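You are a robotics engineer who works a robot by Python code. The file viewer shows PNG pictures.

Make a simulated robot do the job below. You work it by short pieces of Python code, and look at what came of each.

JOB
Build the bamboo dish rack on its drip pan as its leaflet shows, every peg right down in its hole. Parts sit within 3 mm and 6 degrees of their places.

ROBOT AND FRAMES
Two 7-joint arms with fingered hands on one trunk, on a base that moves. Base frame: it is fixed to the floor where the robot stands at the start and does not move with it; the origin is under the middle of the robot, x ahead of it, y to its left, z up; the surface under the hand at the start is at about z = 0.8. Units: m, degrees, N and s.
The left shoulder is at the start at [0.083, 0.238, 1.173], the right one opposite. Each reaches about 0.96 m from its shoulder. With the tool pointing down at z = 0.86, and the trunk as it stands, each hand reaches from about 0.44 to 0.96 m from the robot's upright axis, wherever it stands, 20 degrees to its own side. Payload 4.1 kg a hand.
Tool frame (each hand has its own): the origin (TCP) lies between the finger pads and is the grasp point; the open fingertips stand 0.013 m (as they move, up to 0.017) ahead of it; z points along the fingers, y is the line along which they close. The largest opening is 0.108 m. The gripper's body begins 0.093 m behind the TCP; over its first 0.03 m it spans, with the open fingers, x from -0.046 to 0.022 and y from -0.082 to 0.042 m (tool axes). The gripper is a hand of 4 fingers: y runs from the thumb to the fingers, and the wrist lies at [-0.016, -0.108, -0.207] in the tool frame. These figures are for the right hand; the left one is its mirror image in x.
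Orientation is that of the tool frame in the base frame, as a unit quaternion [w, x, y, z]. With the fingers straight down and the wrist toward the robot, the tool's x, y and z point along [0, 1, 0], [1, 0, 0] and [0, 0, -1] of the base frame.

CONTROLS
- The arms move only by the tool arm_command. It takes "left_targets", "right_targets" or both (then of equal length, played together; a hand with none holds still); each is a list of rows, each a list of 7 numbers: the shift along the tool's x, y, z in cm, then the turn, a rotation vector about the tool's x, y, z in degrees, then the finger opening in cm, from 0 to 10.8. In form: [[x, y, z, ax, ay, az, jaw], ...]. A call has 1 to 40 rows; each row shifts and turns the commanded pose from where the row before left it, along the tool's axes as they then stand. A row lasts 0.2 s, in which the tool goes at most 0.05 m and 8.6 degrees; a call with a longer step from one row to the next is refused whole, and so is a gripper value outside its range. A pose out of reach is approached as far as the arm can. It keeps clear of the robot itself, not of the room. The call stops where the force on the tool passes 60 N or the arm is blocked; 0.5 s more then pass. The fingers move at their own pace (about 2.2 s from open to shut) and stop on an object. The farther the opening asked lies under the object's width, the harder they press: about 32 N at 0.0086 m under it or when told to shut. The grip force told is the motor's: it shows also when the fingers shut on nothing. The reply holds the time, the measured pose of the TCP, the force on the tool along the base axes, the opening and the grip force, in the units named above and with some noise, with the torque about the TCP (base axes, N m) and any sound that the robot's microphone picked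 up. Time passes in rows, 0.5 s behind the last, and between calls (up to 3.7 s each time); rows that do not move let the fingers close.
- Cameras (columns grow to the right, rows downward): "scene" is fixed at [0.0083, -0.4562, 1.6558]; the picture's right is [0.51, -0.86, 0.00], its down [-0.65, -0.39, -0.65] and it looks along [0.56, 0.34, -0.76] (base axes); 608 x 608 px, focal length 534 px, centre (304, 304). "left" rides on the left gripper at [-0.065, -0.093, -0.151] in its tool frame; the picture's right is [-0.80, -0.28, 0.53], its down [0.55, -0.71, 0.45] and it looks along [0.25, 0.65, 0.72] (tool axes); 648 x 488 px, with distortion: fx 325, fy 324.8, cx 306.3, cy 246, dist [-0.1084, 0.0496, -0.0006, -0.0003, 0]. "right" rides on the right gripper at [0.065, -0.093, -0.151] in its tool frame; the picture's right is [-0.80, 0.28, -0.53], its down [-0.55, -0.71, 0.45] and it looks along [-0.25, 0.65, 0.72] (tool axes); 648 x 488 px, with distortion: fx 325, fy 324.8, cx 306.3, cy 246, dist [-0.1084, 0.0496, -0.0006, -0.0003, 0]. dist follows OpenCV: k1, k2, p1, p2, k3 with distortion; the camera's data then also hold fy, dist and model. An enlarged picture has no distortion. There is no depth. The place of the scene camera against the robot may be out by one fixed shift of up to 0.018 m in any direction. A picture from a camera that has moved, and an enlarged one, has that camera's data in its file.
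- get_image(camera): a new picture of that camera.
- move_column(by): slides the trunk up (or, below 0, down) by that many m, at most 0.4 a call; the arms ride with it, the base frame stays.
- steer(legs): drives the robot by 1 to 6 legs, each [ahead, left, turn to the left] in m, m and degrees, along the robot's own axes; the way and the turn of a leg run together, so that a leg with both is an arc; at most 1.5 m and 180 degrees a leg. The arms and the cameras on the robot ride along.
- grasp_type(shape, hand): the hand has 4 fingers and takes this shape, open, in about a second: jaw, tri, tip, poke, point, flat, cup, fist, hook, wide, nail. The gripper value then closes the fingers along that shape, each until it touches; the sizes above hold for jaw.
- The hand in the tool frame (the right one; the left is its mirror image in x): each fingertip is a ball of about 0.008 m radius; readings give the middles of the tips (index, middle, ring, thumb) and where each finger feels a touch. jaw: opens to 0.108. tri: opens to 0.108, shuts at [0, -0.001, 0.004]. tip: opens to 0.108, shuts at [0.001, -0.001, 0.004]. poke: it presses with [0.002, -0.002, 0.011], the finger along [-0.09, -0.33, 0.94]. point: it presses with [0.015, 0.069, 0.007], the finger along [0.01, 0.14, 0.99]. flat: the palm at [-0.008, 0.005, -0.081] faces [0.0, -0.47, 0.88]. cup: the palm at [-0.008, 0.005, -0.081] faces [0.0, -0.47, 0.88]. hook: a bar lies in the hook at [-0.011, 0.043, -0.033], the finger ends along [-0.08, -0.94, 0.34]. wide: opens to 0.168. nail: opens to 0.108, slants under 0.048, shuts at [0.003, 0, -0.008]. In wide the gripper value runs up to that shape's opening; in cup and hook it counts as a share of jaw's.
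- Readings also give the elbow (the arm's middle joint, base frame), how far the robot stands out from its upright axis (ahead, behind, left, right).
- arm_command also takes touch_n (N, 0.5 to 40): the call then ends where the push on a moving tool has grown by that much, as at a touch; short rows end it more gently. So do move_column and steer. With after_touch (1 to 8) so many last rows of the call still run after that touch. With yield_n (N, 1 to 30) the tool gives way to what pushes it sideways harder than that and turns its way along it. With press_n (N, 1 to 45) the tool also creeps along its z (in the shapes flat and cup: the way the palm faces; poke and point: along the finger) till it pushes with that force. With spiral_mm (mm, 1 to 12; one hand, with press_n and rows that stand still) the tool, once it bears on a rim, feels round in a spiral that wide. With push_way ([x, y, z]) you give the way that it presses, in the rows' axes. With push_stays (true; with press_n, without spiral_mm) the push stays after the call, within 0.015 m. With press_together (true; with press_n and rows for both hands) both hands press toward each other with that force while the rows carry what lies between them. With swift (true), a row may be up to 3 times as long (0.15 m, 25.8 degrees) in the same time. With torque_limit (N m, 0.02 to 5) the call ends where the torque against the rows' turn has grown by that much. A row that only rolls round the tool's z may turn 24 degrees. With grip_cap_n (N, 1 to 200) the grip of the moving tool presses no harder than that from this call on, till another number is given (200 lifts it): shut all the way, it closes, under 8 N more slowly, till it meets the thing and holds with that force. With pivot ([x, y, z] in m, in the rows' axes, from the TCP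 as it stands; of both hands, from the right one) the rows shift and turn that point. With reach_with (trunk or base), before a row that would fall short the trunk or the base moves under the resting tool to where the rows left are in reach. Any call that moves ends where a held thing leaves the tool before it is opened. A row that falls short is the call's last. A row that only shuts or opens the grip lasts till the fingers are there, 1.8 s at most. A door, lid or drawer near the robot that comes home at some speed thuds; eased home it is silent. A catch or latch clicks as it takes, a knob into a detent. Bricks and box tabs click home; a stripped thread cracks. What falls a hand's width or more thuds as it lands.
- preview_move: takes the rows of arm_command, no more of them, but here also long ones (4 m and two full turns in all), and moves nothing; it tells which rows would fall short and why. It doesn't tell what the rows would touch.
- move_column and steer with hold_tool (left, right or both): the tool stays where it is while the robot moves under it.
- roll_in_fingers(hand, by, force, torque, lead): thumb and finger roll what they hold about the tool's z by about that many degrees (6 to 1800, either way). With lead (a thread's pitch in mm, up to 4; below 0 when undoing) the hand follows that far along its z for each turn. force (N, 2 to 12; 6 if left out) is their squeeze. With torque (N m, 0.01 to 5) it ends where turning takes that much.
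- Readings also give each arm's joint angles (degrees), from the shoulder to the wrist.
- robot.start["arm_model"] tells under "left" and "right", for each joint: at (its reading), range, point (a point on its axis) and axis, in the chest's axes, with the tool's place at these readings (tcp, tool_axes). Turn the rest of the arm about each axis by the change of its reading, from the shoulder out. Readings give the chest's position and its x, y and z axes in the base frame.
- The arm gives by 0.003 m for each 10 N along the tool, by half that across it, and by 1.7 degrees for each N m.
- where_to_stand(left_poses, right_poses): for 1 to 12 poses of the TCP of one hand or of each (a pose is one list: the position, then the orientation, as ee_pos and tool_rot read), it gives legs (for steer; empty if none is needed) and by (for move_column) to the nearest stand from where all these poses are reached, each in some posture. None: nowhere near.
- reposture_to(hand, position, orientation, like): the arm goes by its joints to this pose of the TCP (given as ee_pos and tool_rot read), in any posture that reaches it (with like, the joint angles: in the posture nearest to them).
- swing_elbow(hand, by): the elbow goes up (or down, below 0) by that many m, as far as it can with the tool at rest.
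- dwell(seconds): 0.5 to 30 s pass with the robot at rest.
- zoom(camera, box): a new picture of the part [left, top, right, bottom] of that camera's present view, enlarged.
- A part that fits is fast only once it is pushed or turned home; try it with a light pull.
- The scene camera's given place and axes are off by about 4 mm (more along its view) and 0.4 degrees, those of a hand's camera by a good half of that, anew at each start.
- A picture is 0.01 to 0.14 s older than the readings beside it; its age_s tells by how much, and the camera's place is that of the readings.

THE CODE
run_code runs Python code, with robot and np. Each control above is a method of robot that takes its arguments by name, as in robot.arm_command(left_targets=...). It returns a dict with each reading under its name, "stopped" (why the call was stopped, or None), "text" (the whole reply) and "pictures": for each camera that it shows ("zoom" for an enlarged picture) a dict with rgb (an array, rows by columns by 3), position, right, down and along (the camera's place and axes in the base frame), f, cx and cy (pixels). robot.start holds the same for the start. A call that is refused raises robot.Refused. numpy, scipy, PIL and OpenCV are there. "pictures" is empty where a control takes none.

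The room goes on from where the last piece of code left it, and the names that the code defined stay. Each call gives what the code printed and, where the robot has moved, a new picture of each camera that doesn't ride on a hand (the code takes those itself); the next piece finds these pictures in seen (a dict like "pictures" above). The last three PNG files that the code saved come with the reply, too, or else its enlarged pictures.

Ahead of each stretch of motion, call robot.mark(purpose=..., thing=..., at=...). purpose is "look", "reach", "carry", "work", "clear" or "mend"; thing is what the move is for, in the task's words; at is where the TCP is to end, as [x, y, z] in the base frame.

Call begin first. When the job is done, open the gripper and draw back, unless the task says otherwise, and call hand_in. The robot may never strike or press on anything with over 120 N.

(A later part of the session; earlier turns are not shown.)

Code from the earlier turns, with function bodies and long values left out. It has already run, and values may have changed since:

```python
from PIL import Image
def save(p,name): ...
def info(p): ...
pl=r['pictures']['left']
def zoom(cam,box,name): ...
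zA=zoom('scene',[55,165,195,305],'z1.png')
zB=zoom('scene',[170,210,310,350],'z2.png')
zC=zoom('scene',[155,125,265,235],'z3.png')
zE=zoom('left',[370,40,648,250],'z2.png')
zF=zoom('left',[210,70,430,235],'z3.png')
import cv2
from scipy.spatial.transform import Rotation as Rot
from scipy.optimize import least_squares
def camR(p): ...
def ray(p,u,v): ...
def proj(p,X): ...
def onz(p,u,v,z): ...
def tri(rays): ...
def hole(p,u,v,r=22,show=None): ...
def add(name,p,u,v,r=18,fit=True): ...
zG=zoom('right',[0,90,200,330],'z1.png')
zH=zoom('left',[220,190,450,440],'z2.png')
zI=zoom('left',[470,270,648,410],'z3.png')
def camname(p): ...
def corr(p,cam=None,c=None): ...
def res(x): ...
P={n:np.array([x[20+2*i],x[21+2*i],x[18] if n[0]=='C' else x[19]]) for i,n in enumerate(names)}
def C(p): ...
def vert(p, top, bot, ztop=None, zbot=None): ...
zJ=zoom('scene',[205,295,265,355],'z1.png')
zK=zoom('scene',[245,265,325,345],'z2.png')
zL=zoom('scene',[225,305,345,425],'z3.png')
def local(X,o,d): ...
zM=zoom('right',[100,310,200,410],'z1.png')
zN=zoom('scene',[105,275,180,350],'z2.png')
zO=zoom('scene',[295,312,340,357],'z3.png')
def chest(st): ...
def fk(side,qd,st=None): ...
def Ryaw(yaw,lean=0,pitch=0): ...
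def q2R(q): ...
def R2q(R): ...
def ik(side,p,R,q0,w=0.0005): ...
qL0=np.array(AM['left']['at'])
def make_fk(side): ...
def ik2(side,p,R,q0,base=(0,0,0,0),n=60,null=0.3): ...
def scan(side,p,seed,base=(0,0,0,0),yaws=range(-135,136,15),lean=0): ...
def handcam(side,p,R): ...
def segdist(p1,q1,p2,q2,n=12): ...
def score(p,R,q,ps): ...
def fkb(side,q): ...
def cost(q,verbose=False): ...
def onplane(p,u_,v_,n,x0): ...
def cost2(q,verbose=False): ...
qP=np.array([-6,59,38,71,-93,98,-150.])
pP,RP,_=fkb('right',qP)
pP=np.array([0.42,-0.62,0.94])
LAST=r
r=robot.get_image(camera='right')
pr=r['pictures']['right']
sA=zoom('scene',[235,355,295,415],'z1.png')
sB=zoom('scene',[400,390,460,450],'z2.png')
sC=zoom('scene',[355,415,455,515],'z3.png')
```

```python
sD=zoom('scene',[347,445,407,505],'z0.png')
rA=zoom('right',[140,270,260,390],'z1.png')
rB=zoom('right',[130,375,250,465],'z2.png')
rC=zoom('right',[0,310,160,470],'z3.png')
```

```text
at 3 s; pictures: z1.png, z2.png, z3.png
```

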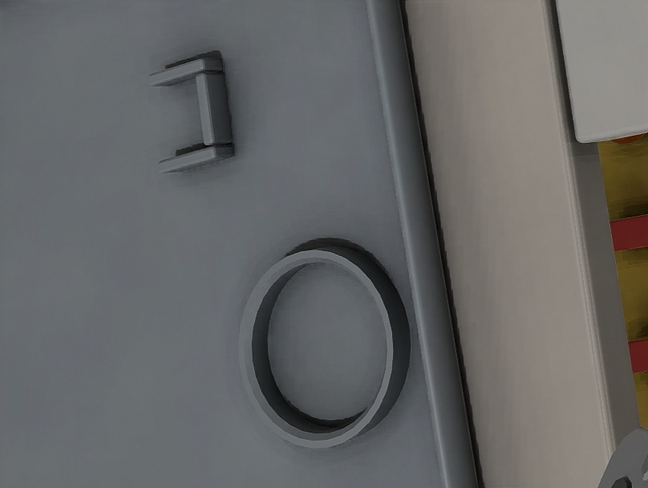

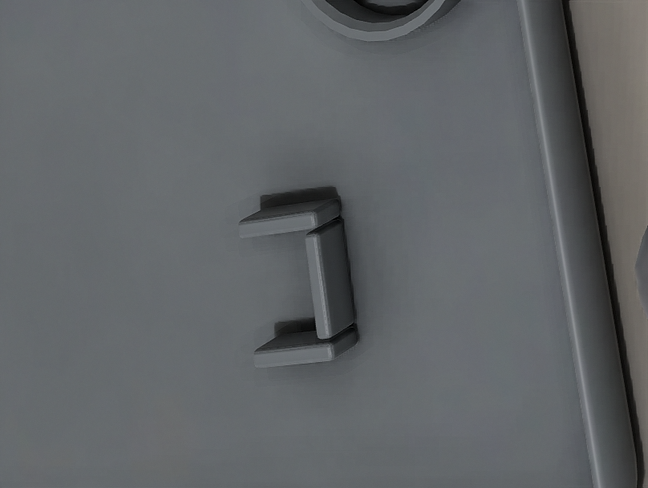

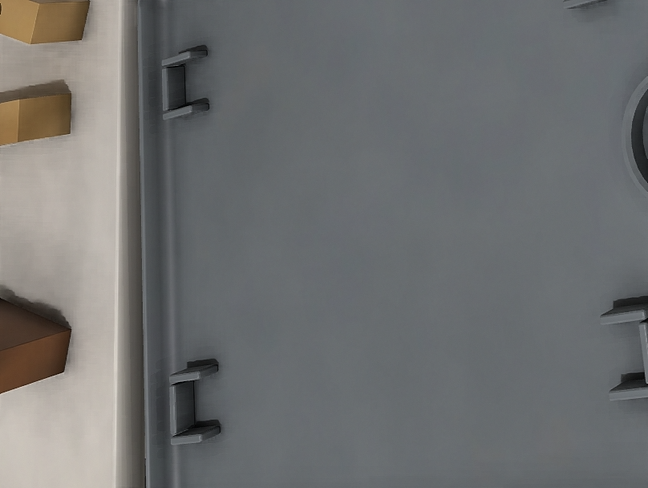

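```python
def ortho(p,cen,ex,half,res,cal=True):
    q=C(p) if cal else p; ex=np.array(ex,float); ex/=np.linalg.norm(ex); ey=np.cross([0,0,1.],ex)
    hx,hy=(half,half) if np.isscalar(half) else half
    nx=int(round(2*hx/res))+1; ny=int(round(2*hy/res))+1
    a,b=np.meshgrid(np.linspace(-hx,hx,nx),np.linspace(hy,-hy,ny))
    X=np.array(cen)+a.reshape(-1,1)*ex+b.reshape(-1,1)*ey
    uv=proj(q,X).reshape(ny,nx,2).astype(np.float32)
    return cv2.remap(np.asarray(p['rgb']).astype(np.uint8),uv[...,0],uv[...,1],cv2.INTER_CUBIC)
def stretch(im):
    im=im.astype(np.float32); lo,hi=np.percentile(im[im.sum(2)>0],[0.5,99.8]); return np.clip((im-lo)/(hi-lo)*255,0,255).astype(np.uint8)
for p in (pr,rA,rB,rC,zG,zM): p['cam']='R'
for p in (sA,sB,sC,sD,zO): p['cam']='S'
yawP=np.radians(-12.0)
def panframe(cen,yaw):
    return np.array(cen,float),np.array([np.cos(yaw),np.sin(yaw),0]),np.array([-np.sin(yaw),np.cos(yaw),0])
PC,EX,EY=panframe([0.4778,-0.2645,0],yawP)
def pp(a,b,z): return PC+a*EX+b*EY+np.array([0,0,z])
def seatviews(z,views):
    rows=[]
    for row in views:
        ims=[]
        for p,(a,b) in zip(row,[(-0.075,0.14),(0.075,0.14),(-0.075,-0.14),(0.075,-0.14)]):
            im=stretch(ortho(p,pp(a,b-np.sign(b)*0.008,z),EX,0.02,0.04/300))
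            for t in (-0.012,0.012):
                x_=int(round(150+t/0.04*300)); im[::4,x_]=[255,0,0]
            y_=int(round(150-np.sign(b)*0.009/0.04*300)); im[y_,::4]=[255,0,0]
            ims.append(im)
        rows.append(np.hstack(ims))
    Image.fromarray(np.vstack(rows)).save('o.png')
seatviews(0.814,[[sA,zO,sD,sB],[rC,zM,rB,rA]])
```

```text
at 3 s; pictures: o.png
```

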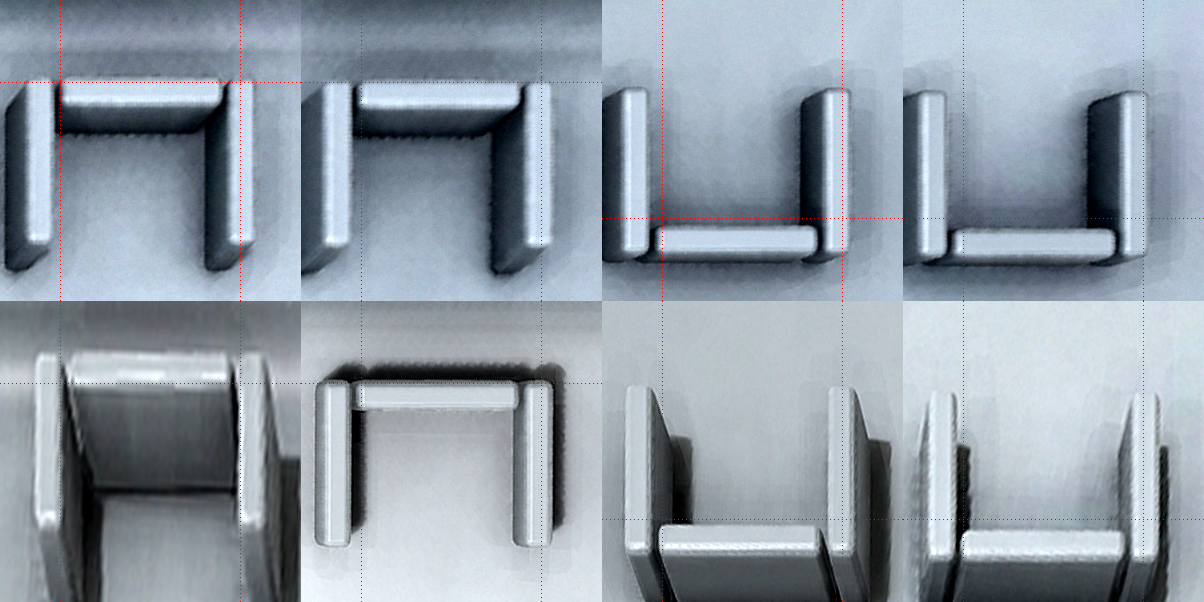

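```python
PC=pp(-0.00193,-0.0022,0); PC,EX,EY=panframe(PC,np.radians(-12.17)); print(PC)
ST2=LAST
seedB=[80,50,-60,100,65,-60,58]
for tgt,yaw in (((0.556,0.102,0.95),-31),((0.611,0.378,0.95),-120),((0.611,0.378,0.95),-100)):
  for sd in (seedB,[50,60,-20,110,40,-80,58],[90,50,-100,110,50,-40,58]):
    q,e,mg,ps=ik2('left',tgt,Ryaw(yaw),sd,null=0.05); print(tgt,yaw,q.round(0),round(e,4),round(mg),ps[3].round(2))
    p0=fkb('left',qL0)[0]; path=np.array([fkb('left',qL0+(q-qL0)*s)[0] for s in np.linspace(0,1,9)]); print(path.round(2).tolist())
for n,p,y in [('near',pp(-0.075,0,0.825),-12),('far',pp(0.075,0,0.825),-12),('X4',pp(0,-0.105,0.835),-102),('P8',pp(0.075,-0.105,0.92),-55),('P7',pp(-0.075,-0.105,0.92),-55),('B6',(0.861,0.396,0.9),-15),('B6',(0.861,0.396,0.9),15),('D4',(0.79,0.32,0.855),-60)]:
    print(n,robot.where_to_stand(left_poses=[list(map(float,p))+R2q(Ryaw(y))])['text'].replace('\n',' '))
```

```text
[ 0.4755 -0.2663  0.    ]
(0.556, 0.102, 0.95) -31 [ 65.  60. -69. 134.  48. -69.  63.] 0.0 10 [0.37 0.5  1.14]
[[0.47, 0.28, 1.0], [0.41, 0.14, 1.03], [0.37, 0.06, 1.12], [0.39, 0.03, 1.22], [0.46, 0.03, 1.27], [0.54, 0.04, 1.25], [0.6, 0.05, 1.17], [0.6, 0.07, 1.05], [0.56, 0.1, 0.95]]
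(0.556, 0.102, 0.95) -31 [ 50.  50. -49. 134.  47. -84.  51.] 0.0 10 [0.36 0.47 1.04]
[[0.47, 0.28, 1.0], [0.42, 0.14, 1.04], [0.38, 0.05, 1.15], [0.4, 0.04, 1.26], [0.48, 0.06, 1.32], [0.57, 0.09, 1.29], [0.63, 0.1, 1.19], [0.63, 0.1, 1.06], [0.56, 0.1, 0.95]]
(0.556, 0.102, 0.95) -31 [ 87.  65. -97. 134.  44. -52.  77.] 0.0 10 [0.37 0.49 1.25]
[[0.47, 0.28, 1.0], [0.41, 0.15, 1.02], [0.37, 0.06, 1.09], [0.37, 0.01, 1.17], [0.42, -0.01, 1.21], [0.49, -0.01, 1.2], [0.55, 0.0, 1.13], [0.57, 0.04, 1.04], [0.56, 0.1, 0.95]]
(0.611, 0.378, 0.95) -120 [ 70.  68. -64.  78. 128. -94. -94.] 0.0 21 [0.34 0.52 1.19]
[[0.47, 0.28, 1.0], [0.43, 0.15, 1.06], [0.45, 0.09, 1.2], [0.57, 0.13, 1.33], [0.72, 0.24, 1.35], [0.83, 0.36, 1.25], [0.83, 0.43, 1.08], [0.74, 0.43, 0.96], [0.61, 0.38, 0.95]]
(0.611, 0.378, 0.95) -120 [ 69.  68. -62.  78. 127. -94. -94.] 0.0 21 [0.34 0.52 1.19]
[[0.47, 0.28, 1.0], [0.43, 0.15, 1.06], [0.45, 0.09, 1.2], [0.57, 0.13, 1.33], [0.72, 0.25, 1.36], [0.83, 0.37, 1.25], [0.83, 0.43, 1.09], [0.74, 0.43, 0.97], [0.61, 0.38, 0.95]]
(0.611, 0.378, 0.95) -120 [ 73.  69. -69.  78. 131. -92. -96.] 0.0 23 [0.34 0.52 1.2 ]
[[0.47, 0.28, 1.0], [0.43, 0.15, 1.05], [0.45, 0.09, 1.2], [0.57, 0.13, 1.32], [0.73, 0.23, 1.34], [0.83, 0.35, 1.24], [0.83, 0.43, 1.08], [0.74, 0.42, 0.96], [0.61, 0.38, 0.95]]
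(0.611, 0.378, 0.95) -100 [ 58.  71. -47.  86. 121. -86. -73.] 0.0 29 [0.31 0.55 1.16]
[[0.47, 0.28, 1.0], [0.43, 0.16, 1.06], [0.44, 0.1, 1.2], [0.54, 0.14, 1.34], [0.68, 0.25, 1.37], [0.79, 0.37, 1.28], [0.81, 0.44, 1.12], [0.73, 0.43, 0.99], [0.61, 0.38, 0.95]]
(0.611, 0.378, 0.95) -100 [ 54.  68. -40.  86. 118. -89. -72.] 0.0 26 [0.31 0.55 1.14]
[[0.47, 0.28, 1.0], [0.43, 0.16, 1.06], [0.44, 0.1, 1.2], [0.54, 0.14, 1.34], [0.68, 0.26, 1.38], [0.79, 0.39, 1.29], [0.81, 0.45, 1.13], [0.73, 0.43, 0.99], [0.61, 0.38, 0.95]]
(0.611, 0.378, 0.95) -100 [ 68.  74. -63.  85. 129. -80. -78.] 0.0 35 [0.31 0.55 1.2 ]
[[0.47, 0.28, 1.0], [0.42, 0.16, 1.05], [0.43, 0.1, 1.19], [0.54, 0.12, 1.32], [0.69, 0.22, 1.35], [0.8, 0.34, 1.26], [0.82, 0.42, 1.11], [0.73, 0.42, 0.98], [0.61, 0.38, 0.95]]
near legs: [] by: 0.0
far legs: [[0.0, -0.075, 0.0]] by: 0.0
X4 legs: [[0.0, -0.075, 0.0], [0.0, 0.0, -15.0]] by: 0.0
P8 legs: [[0.0, -0.075, 0.0], [0.0, 0.0, -15.0]] by: 0.0
P7 legs: [] by: 0.0
B6 legs: [[0.075, 0.225, 0.0], [0.0, 0.0, -15.0]] by: 0.0
B6 legs: [[0.0, 0.075, 0.0], [0.0, 0.0, -30.0]] by: 0.0
D4 legs: [[0.075, 0.225, 0.0], [0.0, 0.0, -15.0]] by: 0.0
at 3 s; pictures: scene
```

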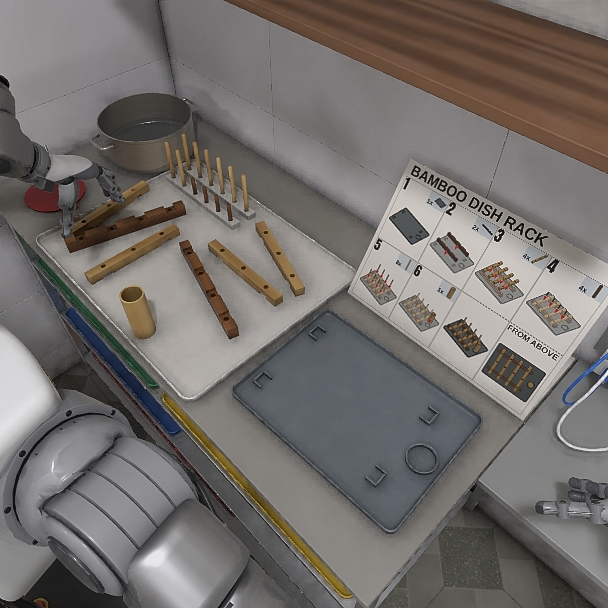

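```python
from scipy.spatial.transform import Slerp
def pose(side,st=None):
    st=st or LAST; return np.array(st[side+'_ee_pos'],float),q2R(st[side+'_tool_rot'])
def rows_from(p0,R0,poses,jaws):
    rows=[]
    for (p,R),j in zip(poses,jaws):
        d=R0.T@(np.array(p)-p0)*100; rv=np.degrees(Rot.from_matrix(R0.T@R).as_rotvec())
        rows.append([float(x) for x in (*d,*rv,j)]); p0,R0=np.array(p),R
    return rows
def prev(side,wps,jaw=5,start=None):
    p0,R0=start or pose(side); rows=rows_from(p0,R0,wps,[jaw]*len(wps))
    r=robot.preview_move(**{side+'_targets':rows}); return r['text']
for n,p,y in [('near',pp(-0.075,0,0.825),-12),('far',pp(0.075,0,0.825),-12),('X4',pp(0,-0.105,0.835),-102),('X4',pp(0,-0.105,0.835),78),('P8',pp(0.075,-0.105,0.92),-45),('P7',pp(-0.075,-0.105,0.92),-45),('B6',(0.861,0.396,0.9),-15),('B6',(0.861,0.396,0.9),30),('D4',(0.79,0.32,0.855),-60),('R2',(0.611,0.378,0.825),60),('R2',(0.611,0.378,0.825),-120)]:
    p=np.array(p); print(n,y,prev('left',[(p+[0,0,0.1],Ryaw(y)),(p,Ryaw(y))]).replace('\n',' '))
```

```text
near -12 every row is in reach left fingertips at the last pose, as now bent (base frame): [[0.458, -0.27, 0.821], [0.462, -0.252, 0.821], [0.467, -0.234, 0.825], [0.342, -0.229, 0.823]]
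far -12 every row is in reach left fingertips at the last pose, as now bent (base frame): [[0.605, -0.302, 0.821], [0.609, -0.283, 0.821], [0.614, -0.266, 0.825], [0.489, -0.261, 0.823]]
X4 -102 left hand would fall short: row 1, 2 (row 1: joint 7 at its end (1 is at the shoulder); short by 0.128 m and 21.0 degrees; another posture of the arm reaches the last pose; with reach_with the robot looks for a place from which the rows are in reach) left fingertips at the last pose, as now bent (base frame): [[0.43, -0.425, 0.831], [0.449, -0.429, 0.831], [0.466, -0.434, 0.835], [0.471, -0.309, 0.833]]
X4 78 left hand would fall short: row 1, 2 (row 1: the arm would meet the robot's body; short by 0.125 m and 15.0 degrees; no clear posture reaches the last pose from here; it does with the base 0.0 m ahead and -0.2 to the left; with reach_with the robot looks for a place from which the rows are in reach) left fingertips at the last pose, as now bent (base frame): [[0.473, -0.31, 0.831], [0.455, -0.306, 0.831], [0.437, -0.301, 0.835], [0.432, -0.426, 0.833]]
P8 -45 every row is in reach left fingertips at the last pose, as now bent (base frame): [[0.562, -0.433, 0.916], [0.575, -0.419, 0.916], [0.589, -0.407, 0.92], [0.487, -0.335, 0.918]]
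P7 -45 every row is in reach left fingertips at the last pose, as now bent (base frame): [[0.415, -0.401, 0.916], [0.429, -0.388, 0.916], [0.442, -0.376, 0.92], [0.34, -0.304, 0.918]]
B6 -15 left hand would fall short: row 1, 2 (row 1: joint 7 at its end (1 is at the shoulder); short by 0.116 m and 4.0 degrees; another posture of the arm reaches the last pose; with reach_with the robot looks for a place from which the rows are in reach) left fingertips at the last pose, as now bent (base frame): [[0.916, 0.373, 0.898], [0.921, 0.391, 0.898], [0.926, 0.408, 0.902], [0.802, 0.42, 0.899]]
B6 30 every row is in reach left fingertips at the last pose, as now bent (base frame): [[0.917, 0.42, 0.898], [0.907, 0.437, 0.898], [0.899, 0.453, 0.902], [0.803, 0.373, 0.899]]
D4 -60 left hand would fall short: row 1, 2 (row 1: joint 7 at its end (1 is at the shoulder); short by 0.177 m and 33.0 degrees; another posture of the arm reaches the last pose; with reach_with the robot looks for a place from which the rows are in reach) left fingertips at the last pose, as now bent (base frame): [[0.811, 0.264, 0.852], [0.828, 0.274, 0.852], [0.844, 0.282, 0.856], [0.764, 0.378, 0.854]]
R2 60 every row is in reach left fingertips at the last pose, as now bent (base frame): [[0.648, 0.428, 0.822], [0.631, 0.437, 0.822], [0.616, 0.447, 0.826], [0.573, 0.33, 0.824]]
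R2 -120 left hand would fall short: row 1, 2 (row 1: joint 7 at its end (1 is at the shoulder); short by 0.134 m and 87.0 degrees; another posture of the arm reaches the last pose; with reach_with the robot looks for a place from which the rows are in reach) left fingertips at the last pose, as now bent (base frame): [[0.571, 0.331, 0.822], [0.588, 0.322, 0.822], [0.603, 0.312, 0.826], [0.646, 0.429, 0.824]]
at 3 s; pictures: scene
```

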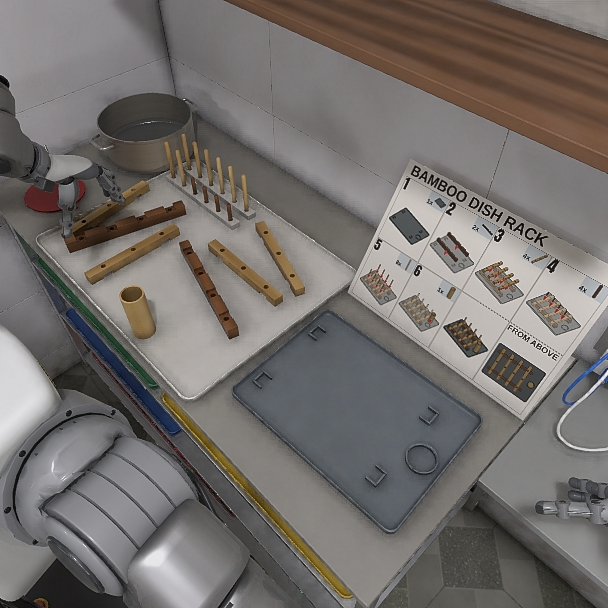

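```python
DIM={'rail':dict(L=0.2788,W=0.0216,H=0.030,nd=0.008,nw=0.0232,pitch=0.0697,hd=0.0106),
     'bar':dict(L=0.229,W=0.0216,H=0.022,nd=0.0075,nw=0.0233,pitch=0.07475,hd=0.0106)}
def model(kind,D=None):
    D=D or DIM[kind]; L,W,Hh,nd,nw,pi_=D['L'],D['W'],D['H'],D['nd'],D['nw'],D['pitch']
    if kind=='rail':
        xs=[(i-1.5)*pi_ for i in range(4)]; prof=[(-L/2,0),(-L/2,Hh)]
        for x in xs: prof+=[(x-nw/2,Hh),(x-nw/2,Hh-nd),(x+nw/2,Hh-nd),(x+nw/2,Hh)]
        prof+=[(L/2,Hh),(L/2,0)]
        e=[-L/2]+[x+s*nw/2 for x in xs for s in (-1,1)]+[L/2]
        boxes=[((-L/2,-W/2,0),(L/2,W/2,Hh-nd))]+[((e[i],-W/2,0),(e[i+1],W/2,Hh)) for i in range(0,len(e),2)]
        holes=[(x,0,Hh-nd) for x in xs]
    else:
        xs=[-pi_,pi_]; prof=[(-L/2,Hh),(-L/2,0)]
        for x in xs: prof+=[(x-nw/2,0),(x-nw/2,nd),(x+nw/2,nd),(x+nw/2,0)]
        prof+=[(L/2,0),(L/2,Hh)]
        e=[-L/2]+[x+s*nw/2 for x in xs for s in (-1,1)]+[L/2]
        boxes=[((-L/2,-W/2,nd),(L/2,W/2,Hh))]+[((e[i],-W/2,0),(e[i+1],W/2,Hh)) for i in range(0,len(e),2)]
        holes=[(x,0,Hh) for x in (-pi_,0,pi_)]
    D0=DIM[kind]; pts=[];tan=[]
    def seg(a,b,n):
        a=np.array(a);b=np.array(b); t=(b-a)/np.linalg.norm(b-a)
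        for s in (np.arange(n)+0.75)/(n+0.5): pts.append(a+(b-a)*s); tan.append(t)
    for i,(x,z) in enumerate(prof):
        x2,z2=prof[(i+1)%len(prof)]; ln=np.hypot(x2-x,z2-z)
        n=2 if ln<0.012 else 6 if ln<0.034 else 10 if ln<0.06 else 24 if ln<0.15 else 50
        for y in (-W/2,W/2): seg((x,y,z),(x2,y,z2),n)
        seg((x,-W/2,z),(x,W/2,z),7)
    for h in holes:
        for a in np.linspace(0,2*np.pi,16,endpoint=False):
            pts.append(np.array(h)+D['hd']/2*np.array([np.cos(a),np.sin(a),0])); tan.append(np.array([-np.sin(a),np.cos(a),0]))
    return np.array(pts),np.array(tan),np.array(boxes),np.array(holes)
def hidden(X,cam,boxes,T):
    p,R=T; a=(X-p)@R; o=(cam-p)@R; d=o-a; d/=np.linalg.norm(d,axis=1)[:,None]; h=np.zeros(len(X),bool)
    for lo,hi in boxes:
        with np.errstate(divide='ignore',invalid='ignore'):
            t1=(lo+1e-5-a)/d; t2=(hi-1e-5-a)/d
        tn=np.minimum(t1,t2).max(1); tf=np.maximum(t1,t2).min(1); h|=(tf>np.maximum(tn,0)+2e-4)
    return h
def samp(im,uv):
    return cv2.remap(im,uv[...,0].astype(np.float32),uv[...,1].astype(np.float32),cv2.INTER_LINEAR)
def fimg(p):
    if '_f' not in p: p['_f']=cv2.GaussianBlur(np.sqrt(np.asarray(p['rgb']).astype(np.float32)+2)*16,(0,0),0.8)
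    return p['_f']
def woody(c): return (c[...,0]-c[...,2])/(c.sum(-1)/3+1)>0.12
def findedges(p,X,Tn,rad,thr=1.2,needwood=True):
    q=C(p); uv=np.atleast_2d(proj(q,X)); t=np.atleast_2d(proj(q,X+Tn*1e-4))-uv; t/=np.linalg.norm(t,axis=1)[:,None]+1e-12; n=np.stack([-t[:,1],t[:,0]],1)
    dist=(X-q['position'])@np.array(q['along']); sc=q['f']/dist   # px per m
    rp=np.maximum(rad*sc,1.5); Rm=int(np.ceil(np.clip(rp.max(),2,60)))+3; ss=np.arange(-Rm,Rm+0.01,0.5); im=fimg(p)
    pr_=sum(samp(im,uv[:,None]+ss[None,:,None]*n[:,None]+k*t[:,None]) for k in (-1.5,0,1.5))/3
    g=np.linalg.norm(pr_[:,2:]-pr_[:,:-2],axis=2); s2=ss[1:-1]
    pk=np.zeros_like(g,bool); pk[:,1:-1]=(g[:,1:-1]>=g[:,:-2])&(g[:,1:-1]>g[:,2:])
    gw=np.sqrt(g)*pk*(np.abs(s2)[None]<=rp[:,None])*np.exp(-0.5*(s2[None]/rp[:,None])**2*1.5)
    k=gw.argmax(1); i=np.arange(len(k)); k=np.clip(k,1,g.shape[1]-2)
    a,b,c=g[i,k-1],g[i,k],g[i,k+1]; off=s2[k]+0.5*np.clip(0.5*(a-c)/(a-2*b+c-1e-9),-1,1)
    e=uv+off[:,None]*n; h,w_=im.shape[:2]
    ok=(gw.max(1)>0)&(b>thr)&(uv[:,0]>4)&(uv[:,0]<w_-5)&(uv[:,1]>4)&(uv[:,1]<h-5)&(dist>0.02)
    if needwood: ok&=woody(samp(im,(e+2.5*n)[:,None])[:,0])|woody(samp(im,(e-2.5*n)[:,None])[:,0])
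    return e,n,ok,sc,b
def fitpart(kind,T,pics,others=(),rads=(0.003,0.002,0.0012,0.0008,0.0006),free=(0,1,2,3,4,5),dims=(),draw=None,verbose=True,prior=None):
    p,R=np.array(T[0],float),np.array(T[1]); D=dict(DIM[kind]); free=list(free); pI,RI=p.copy(),R.copy()
    for rad in rads:
        pts,tan,boxes,_=model(kind,D); X=p+pts@R.T; obs=[]
        for pic in pics:
            cam=C(pic)['position']; vis=~hidden(X,cam,boxes,(p,R))
            for k2,T2 in others: vis&=~hidden(X,cam,model(k2)[2],T2)
            idx=np.where(vis)[0]; e,n,ok,sc,b=findedges(pic,X[idx],tan[idx]@R.T,rad)
            obs.append((C(pic),idx[ok],e[ok],n[ok],sc[ok]))
        def unpack(x):
            v=np.zeros(6); v[free]=x[:len(free)]; D2=dict(D)
            for k,dv in zip(dims,x[len(free):]): D2[k]+=dv*1e-3
            return p+v[:3]*1e-3,Rot.from_rotvec(v[3:]*1e-2).as_matrix()@R,D2
        def f(x):
            p2,R2,D2=unpack(x); X2=p2+(model(kind,D2)[0] if dims else pts)@R2.T
            r=[np.sum((np.atleast_2d(proj(q,X2[i]))-e)*n,1)/sc*1e3 for q,i,e,n,sc in obs if len(i)]
            r.append(np.r_[(p2-pI)*1e3*0.02,Rot.from_matrix(R2@RI.T).as_rotvec()*100*0.02])
            return np.concatenate(r)
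        s=least_squares(f,np.zeros(len(free)+len(dims)),loss='cauchy',f_scale=max(0.12,rad*1e3/4)); p,R,D=unpack(s.x)
    if verbose:
        print(kind,p.round(4),'yaw %.2f pitch %.2f roll %.2f'%tuple(Rot.from_matrix(R).as_euler('ZYX',degrees=True)),'n',[len(o[1]) for o in obs],'med %.2f mm'%np.median(np.abs(s.fun)),{k:round(D[k]*1e3,2) for k in dims} or '')
    if draw:
        ims=[]; X=p+model(kind,D)[0]@R.T
        for pic,(q,i,e,n,sc) in zip(pics,obs):
            im=np.ascontiguousarray(np.asarray(pic['rgb']).astype(np.uint8)).copy()
            if len(i):
                for a in np.atleast_2d(proj(q,X[i])): cv2.circle(im,(int(round(a[0]*16)),int(round(a[1]*16))),14,(0,255,0),-1,cv2.LINE_AA,4)
            ims.append(im)
        montage(ims,draw)
    return (p,R) if not dims else (p,R,D)
def montage(ims,name,cols=2):
    ims=[np.asarray(i['rgb'] if isinstance(i,dict) else i).astype(np.uint8) for i in ims]
    h=max(i.shape[0] for i in ims); w_=max(i.shape[1] for i in ims); cols=min(cols,len(ims)); rows=-(-len(ims)//cols)
    M=np.zeros((rows*h,cols*w_,3),np.uint8)
    for k,i in enumerate(ims): M[k//cols*h:k//cols*h+i.shape[0],k%cols*w_:k%cols*w_+i.shape[1]]=i
    Image.fromarray(M).save(name)
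def Rz(deg): return Rot.from_euler('z',deg,degrees=True).as_matrix()
for p_ in (zA,zB,zC,zJ,zK,zL,zN): p_['cam']='S'
for p_ in (zE,zF,zH,zI,pl): p_['cam']='L'
def fromholes(a,b,z=0.805):
    c=(P[a]+P[b])/2; d=P[b]-P[a]; return np.array([c[0],c[1],z]),Rz(np.degrees(np.arctan2(d[1],d[0])))
PART={'R1':fromholes('R1a','R1d'),'R2':fromholes('R2a','R2d'),**{f'C{i}':fromholes(f'C{i}a',f'C{i}c') for i in (1,2,3,4)}}
o=fitpart('rail',PART['R1'],[zB,zJ,zE,zH],dims=('L','W','H','nd','nw','pitch','hd'),draw='o.png',rads=(0.0015,0.001,0.0007))
o=fitpart('bar',PART['C2'],[zB,zK,zE,zG],dims=('L','W','H','nd','nw','pitch','hd'),draw='o2.png',rads=(0.0015,0.001,0.0007))
o=fitpart('bar',PART['C1'],[zB,zK,zE,zG],dims=('L','W','H','nd','nw','pitch','hd'),rads=(0.0015,0.001,0.0007))
```

```text
rail [0.5563 0.1024 0.806 ] yaw 59.14 pitch -0.08 roll -0.04 n [367, 145, 303, 178] med 0.07 mm {'L': np.float64(278.48), 'W': np.float64(21.76), 'H': np.float64(28.74), 'nd': np.float64(7.76), 'nw': np.float64(23.03), 'pitch': np.float64(69.68), 'hd': np.float64(10.51)}
bar [0.6346 0.0645 0.8054] yaw 74.03 pitch -0.04 roll -0.02 n [244, 116, 236, 147] med 0.04 mm {'L': np.float64(228.93), 'W': np.float64(21.87), 'H': np.float64(21.53), 'nd': np.float64(7.8), 'nw': np.float64(22.97), 'pitch': np.float64(74.68), 'hd': np.float64(10.51)}
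bar [0.7118 0.0248 0.8055] yaw 55.73 pitch -0.03 roll 0.03 n [243, 99, 235, 241] med 0.05 mm {'L': np.float64(229.13), 'W': np.float64(21.83), 'H': np.float64(21.49), 'nd': np.float64(7.69), 'nw': np.float64(22.74), 'pitch': np.float64(74.79), 'hd': np.float64(10.47)}
at 3 s; pictures: o.png, o2.png
```

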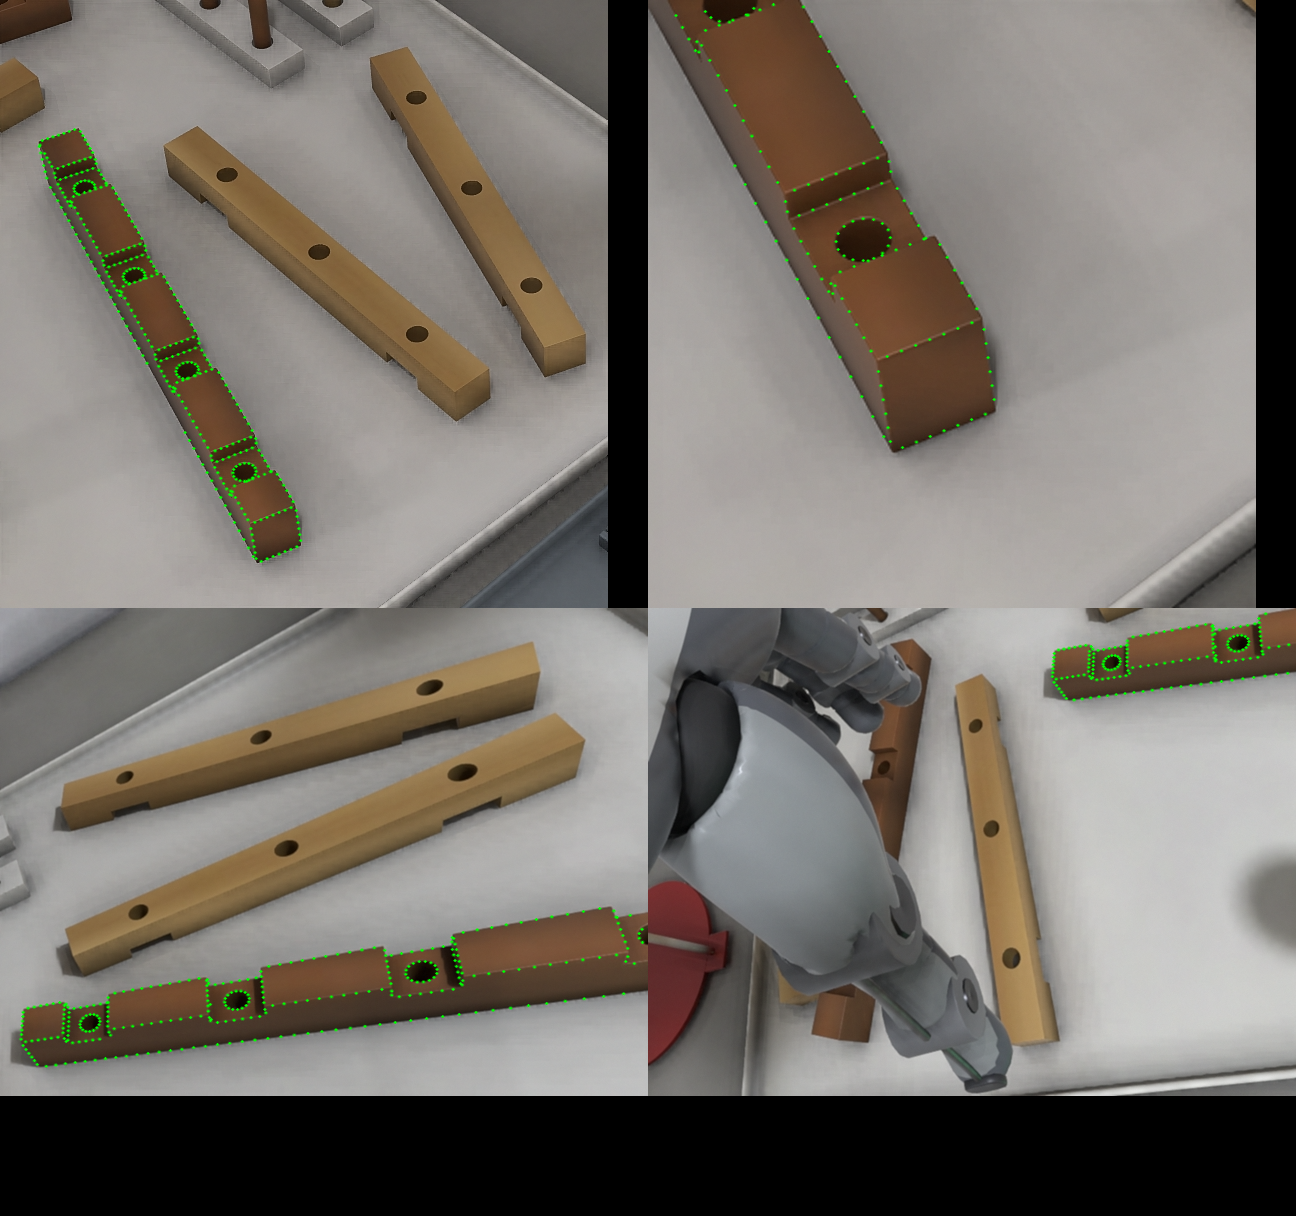

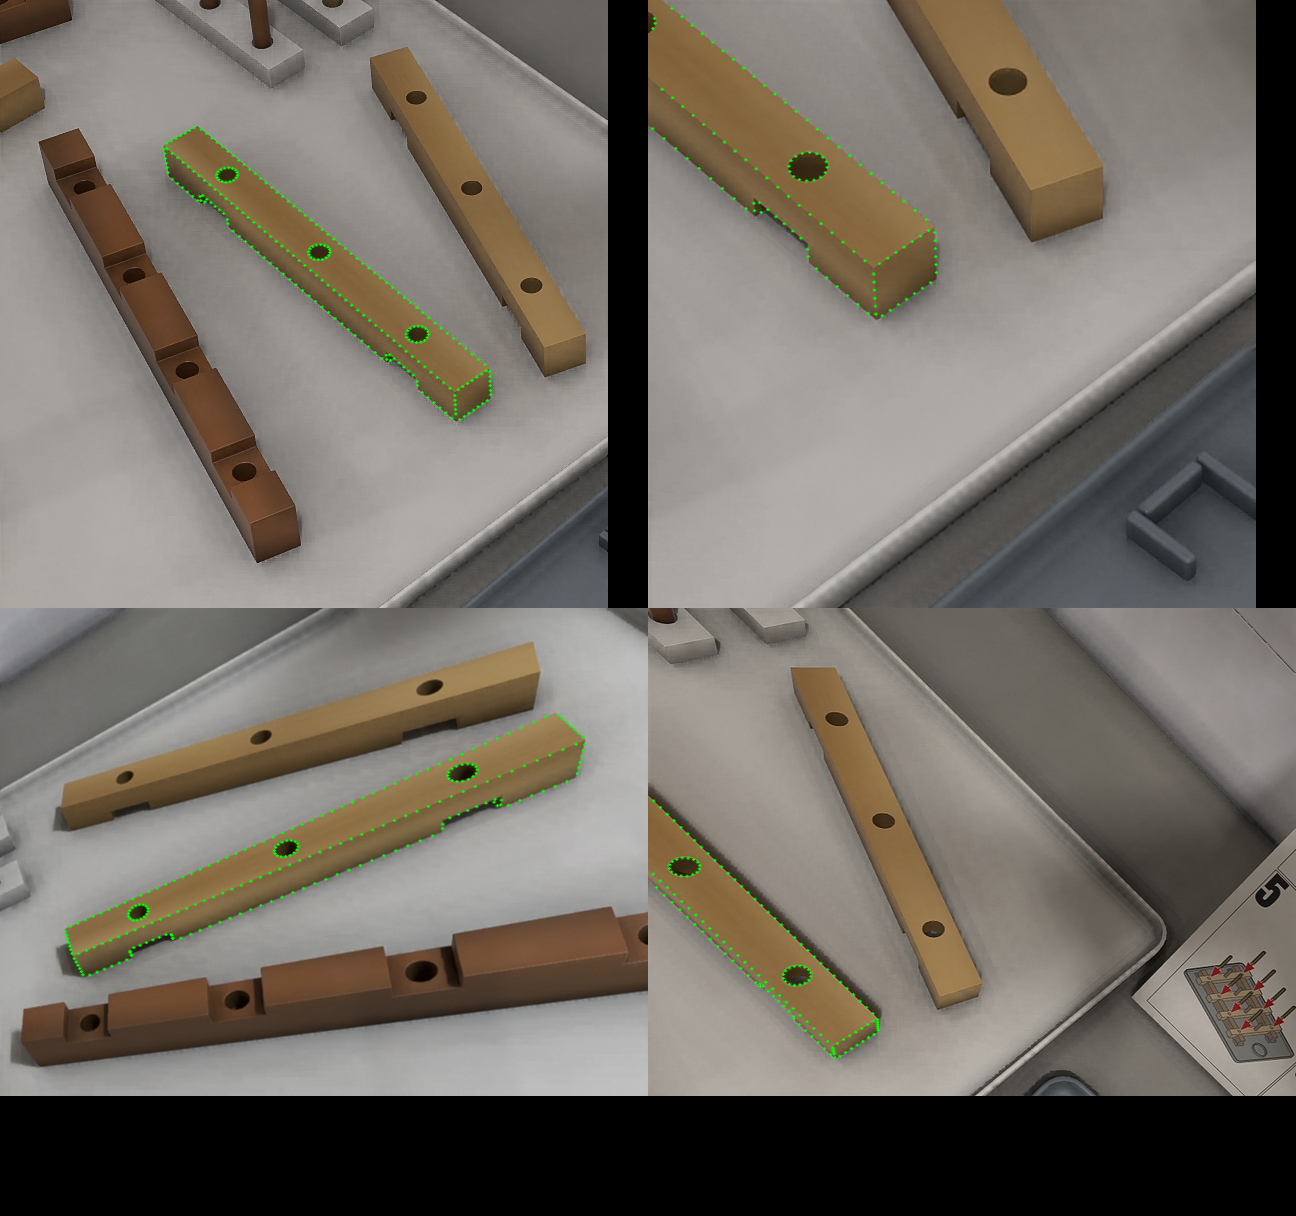

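```python
DIM={'rail':dict(L=0.2785,W=0.0218,H=0.0289,nd=0.0078,nw=0.0230,pitch=0.06968,hd=0.0105),
     'bar':dict(L=0.229,W=0.02185,H=0.0216,nd=0.0078,nw=0.0229,pitch=0.07473,hd=0.0105)}
JAW={'left':10.8,'right':10.8}; CMD={'left':None,'right':None}
def path(start,wps,jaw0,v=0.04,w=7.0,blend=0.04,acc=3,v0=None,v1=None):
    # wps: (p,R,jaw); rounded corners, eased speed
    Ps=[np.array(start[0],float)]+[np.array(x[0],float) for x in wps]; Rs=[start[1]]+[x[1] for x in wps]; Js=[jaw0]+[x[2] for x in wps]
    n=len(wps); sl=Slerp(np.arange(n+1),Rot.from_matrix(np.array(Rs))); Ps=np.array(Ps)
    lin=lambda t: np.array([np.interp(t,np.arange(n+1),Ps[:,k]) for k in range(3)]).T
    ts=np.linspace(0,n,200*n+1); X=lin(ts)
    for i in range(1,n):
        l0=np.linalg.norm(Ps[i]-Ps[i-1]); l1=np.linalg.norm(Ps[i+1]-Ps[i]); b=blend[i-1] if hasattr(blend,'__len__') else blend
        a0=min(0.5,b/max(l0,1e-6)); a1=min(0.5,b/max(l1,1e-6)); m=(ts>i-a0)&(ts<i+a1)
        if b>0 and m.any():
            s=np.where(ts[m]<i,0.5*(ts[m]-(i-a0))/a0,0.5+0.5*(ts[m]-i)/a1)[:,None]
            X[m]=(1-s)**2*lin(i-a0)+2*s*(1-s)*Ps[i]+s**2*lin(i+a1)
    RR=sl(ts); dp=np.linalg.norm(np.diff(X,axis=0),axis=1); da=np.degrees((RR[:-1].inv()*RR[1:]).magnitude())
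    S=np.r_[0,np.cumsum(np.maximum(np.maximum(dp/v,da/w),1e-9))]; tot=S[-1]
    N=max(2,int(np.ceil(tot+acc)) if tot>acc else int(np.ceil(2*np.sqrt(tot*acc))))
    tt=np.linspace(0,N,1001); vel=np.minimum(1,np.minimum(tt,N-tt)/acc); cs=np.r_[0,np.cumsum((vel[1:]+vel[:-1])/2)]; cs*=tot/cs[-1]
    tk=np.interp(np.interp(np.arange(1,N+1),tt,cs),S,ts); tk[-1]=n
    Xk=np.array([np.interp(tk,ts,X[:,k]) for k in range(3)]).T; Rk=sl(np.clip(tk,0,n)).as_matrix()
    return list(zip(Xk,Rk)),np.interp(tk,np.arange(n+1),Js)
def brief(r,side='left'):
    p,R=pose(side,r); e=Rot.from_matrix(Ryaw(0).T@R)
    print('t',r['time'],'stop',r['stopped'],'pos',p,'yaw %.2f'%np.degrees(np.arctan2(R[1,1],R[0,1])),'z',R[:,2].round(3),'F',r[side+'_contact_force'],'T',r[side+'_wrist_torque'],'w',r[side+'_gripper_width'],'grip',r[side+'_finger_force'],'q',r[side+'_joint angles'])
    for l in r['text'].split('\n'):
        if not l.startswith(('time','left_','right_','trunk','robot x','stands','chest')) or 'touch' in l or 'mean' in l: print('   ',l)
def run(side,rows,**kw):
    global LAST
    r=robot.arm_command(**{side+'_targets':rows},**kw); LAST=r; JAW[side]=rows[-1][6]; brief(r,side); return r
def go(side,wps,check=True,start=None,hold=0,dry=False,**kw):
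    pk={k:kw.pop(k) for k in ('v','w','blend','acc') if k in kw}
    st=start or pose(side); poses,js=path(st,wps,JAW[side],**pk); rows=rows_from(*st,poses,js)+[[0,0,0,0,0,0,float(js[-1])]]*hold
    assert len(rows)<=40,len(rows)
    if check or dry:
        t=robot.preview_move(**{side+'_targets':rows})['text']
        if dry: print(len(rows),t[:400]); return
        if 'every row is in reach' not in t: print('NOT RUN',t); raise RuntimeError('reach')
    r=run(side,rows,**kw); CMD[side]=(poses[-1][0],poses[-1][1]) if r['stopped'] is None else None
    p,R=pose(side); print('   rows',len(rows),'err mm',((p-poses[-1][0])*1e3).round(2),'deg',np.degrees(Rot.from_matrix(R@poses[-1][1].T).as_rotvec()).round(2))
    return r
CAMK={'scene':'S','left':'L','right':'R'}
def snap(cam):
    global LAST
    r=robot.get_image(camera=cam); p=r['pictures'][cam]; p['cam']=CAMK[cam]; return p
def zoomat(cam,X,half,full=None):
    # enlarged picture round the 3D point X, half = half width in m
    full=full or (robot.start['pictures']['scene'] if cam=='scene' else snap(cam)); q=corr(full,CAMK[cam])
    c=proj(q,X); d=np.linalg.norm(np.array(X)-q['position']); h,w_=np.asarray(full['rgb']).shape[:2]
    cosang=((np.array(X)-q['position'])@q['along'])/d
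    hp=max(half/d*q['f']/cosang,h/12); hx=hp*w_/h
    c=np.array([np.clip(c[0],min(hx,w_/2),max(w_-hx,w_/2)),np.clip(c[1],min(hp,h/2),max(h-hp,h/2))])
    box=[int(max(0,c[0]-hx)),int(max(0,c[1]-hp)),int(min(w_,c[0]+hx)),int(min(h,c[1]+hp))]
    p=robot.zoom(camera=cam,box=box)['pictures']['zoom']; p['cam']=CAMK[cam]; return p
for k in PART:
    PART[k]=fitpart('rail' if k[0]=='R' else 'bar',(np.r_[PART[k][0][:2],0.8056],PART[k][1]),{'R1':[zB,zJ,zE,zH],'C1':[zB,zK,zE,zG],'C2':[zB,zK,zE,zG]}.get(k,[zA,zH]),free=(0,1,5),rads=(0.0015,0.001,0.0007))
def yawof(R): return np.degrees(np.arctan2(R[1,0],R[0,0]))
Rg=Ryaw(yawof(PART['R1'][1])-90); pg=np.r_[PART['R1'][0][:2],0.827]-Rg[:,0]*0.003
robot.mark(purpose='reach',thing='first rail',at=pg.tolist())
r=go('left',[(pg+[0,0,0.13]-Rg[:,1]*0.01,Rg,6),(pg+[0,0,0.055],Rg,5.2)],blend=0.06)
l1=snap('left'); save(l1,'l1.png')
```

```text
rail [0.5564 0.1023 0.8056] yaw 59.11 pitch 0.00 roll 0.00 n [365, 144, 305, 178] med 0.09 mm 
rail [0.6117 0.3787 0.8056] yaw -29.74 pitch 0.00 roll 0.00 n [383, 164] med 0.12 mm 
bar [0.7116 0.0247 0.8056] yaw 55.71 pitch 0.00 roll 0.00 n [243, 100, 234, 241] med 0.06 mm 
bar [0.6344 0.0644 0.8056] yaw 74.03 pitch 0.00 roll 0.00 n [244, 116, 236, 147] med 0.06 mm 
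bar [0.5549 0.3058 0.8056] yaw -14.63 pitch 0.00 roll 0.00 n [247, 233] med 0.05 mm 
bar [0.6395 0.4609 0.8056] yaw -5.87 pitch 0.00 roll 0.00 n [214, 25] med 0.05 mm 
t 6.6 stop None pos [0.5519 0.1004 0.8826] yaw -30.77 z [ 0.  0. -1.] F [0.5, -0.7, 0.2] T [0.0, 0.0, -0.03] w 0.0521 grip 0.0 q [46.4, 48.6, -40.5, 115.5, -128.6, 75.8, -148.0]
    left joints allow a turn about the tool's z of: [20.0, -320.0]
   rows 10 err mm [-2.98  0.63  0.6 ] deg [0.   0.   0.13]
at 7 s; pictures: scene, l1.png
```

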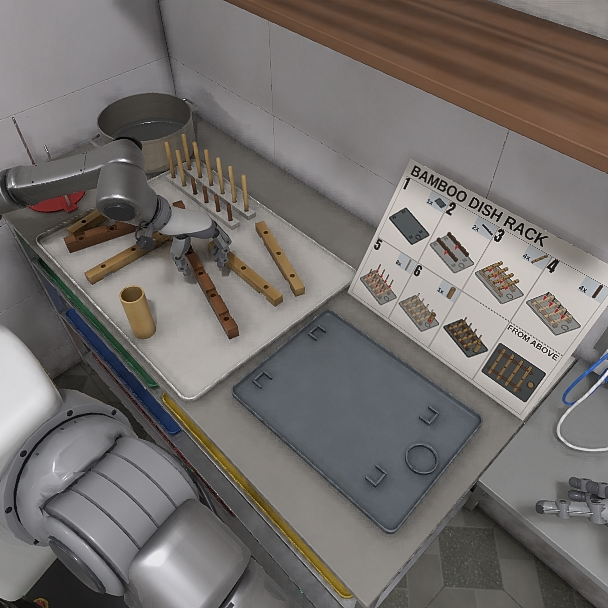

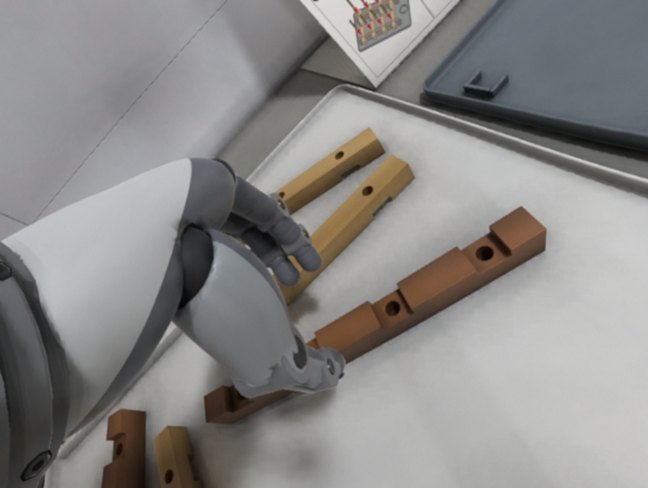

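```python
l1a=zoomat('left',np.r_[P['R1a'][:2]*0.7+P['R1b'][:2]*0.3,0.82],0.06,l1)
l1b=zoomat('left',[0.64,0.0,0.82],0.07,l1)
l1c=zoomat('left',[0.60,0.25,0.82],0.08,l1)
l1d=zoomat('left',pp(0.075,0.13,0.81),0.04,l1)
r1=snap('right'); r1a=zoomat('right',[0.56,-0.03,0.82],0.1,r1)
montage([l1a,l1b,l1c,l1d,r1,r1a],'o.png')
for k,pics in (('R1',[l1a,l1]),('C2',[l1b]),('C1',[l1b])):
    print(k,PART[k][0],yawof(PART[k][1])); fitpart('rail' if k[0]=='R' else 'bar',PART[k],pics,free=(0,1,5))
print(info({k:v for k,v in r1.items() if k[0]!='_'}),info({k:v for k,v in pr.items() if k[0]!='_'}))
```

```text
R1 [0.5564 0.1023 0.8056] 59.10722327398658
rail [0.5569 0.0989 0.8056] yaw 59.17 pitch 0.00 roll 0.00 n [194, 266] med 0.14 mm 
C2 [0.6344 0.0644 0.8056] 74.02567544131894
bar [0.6344 0.0616 0.8056] yaw 74.20 pitch 0.00 roll 0.00 n [108] med 0.06 mm 
C1 [0.7116 0.0247 0.8056] 55.71346268623541
bar [0.7116 0.0219 0.8056] yaw 55.86 pitch 0.00 roll 0.00 n [121] med 0.06 mm 
{'position': [0.4012, -0.6887, 1.1165], 'right': [-0.4065, -0.8408, -0.3576], 'down': [-0.8706, 0.4751, -0.1276], 'along': [0.2771, 0.2594, -0.9251], 'f': 325.0, 'cx': 306.3, 'cy': 246.0, 'fy': 324.8, 'dist': [-0.1084, 0.0496, -0.0006, -0.0003, 0.0], 'model': 'radial', 'age_s': 0.027, 'cam': 'R'} {'position': [0.4002, -0.6884, 1.1157], 'right': [-0.4069, -0.8399, -0.3592], 'down': [-0.8698, 0.4763, -0.1284], 'along': [0.279, 0.2602, -0.9244], 'f': 325.0, 'cx': 306.3, 'cy': 246.0, 'fy': 324.8, 'dist': [-0.1084, 0.0496, -0.0006, -0.0003, 0.0], 'model': 'radial', 'age_s': 0.033, 'cam': 'R'}
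at 7 s; pictures: o.png
```

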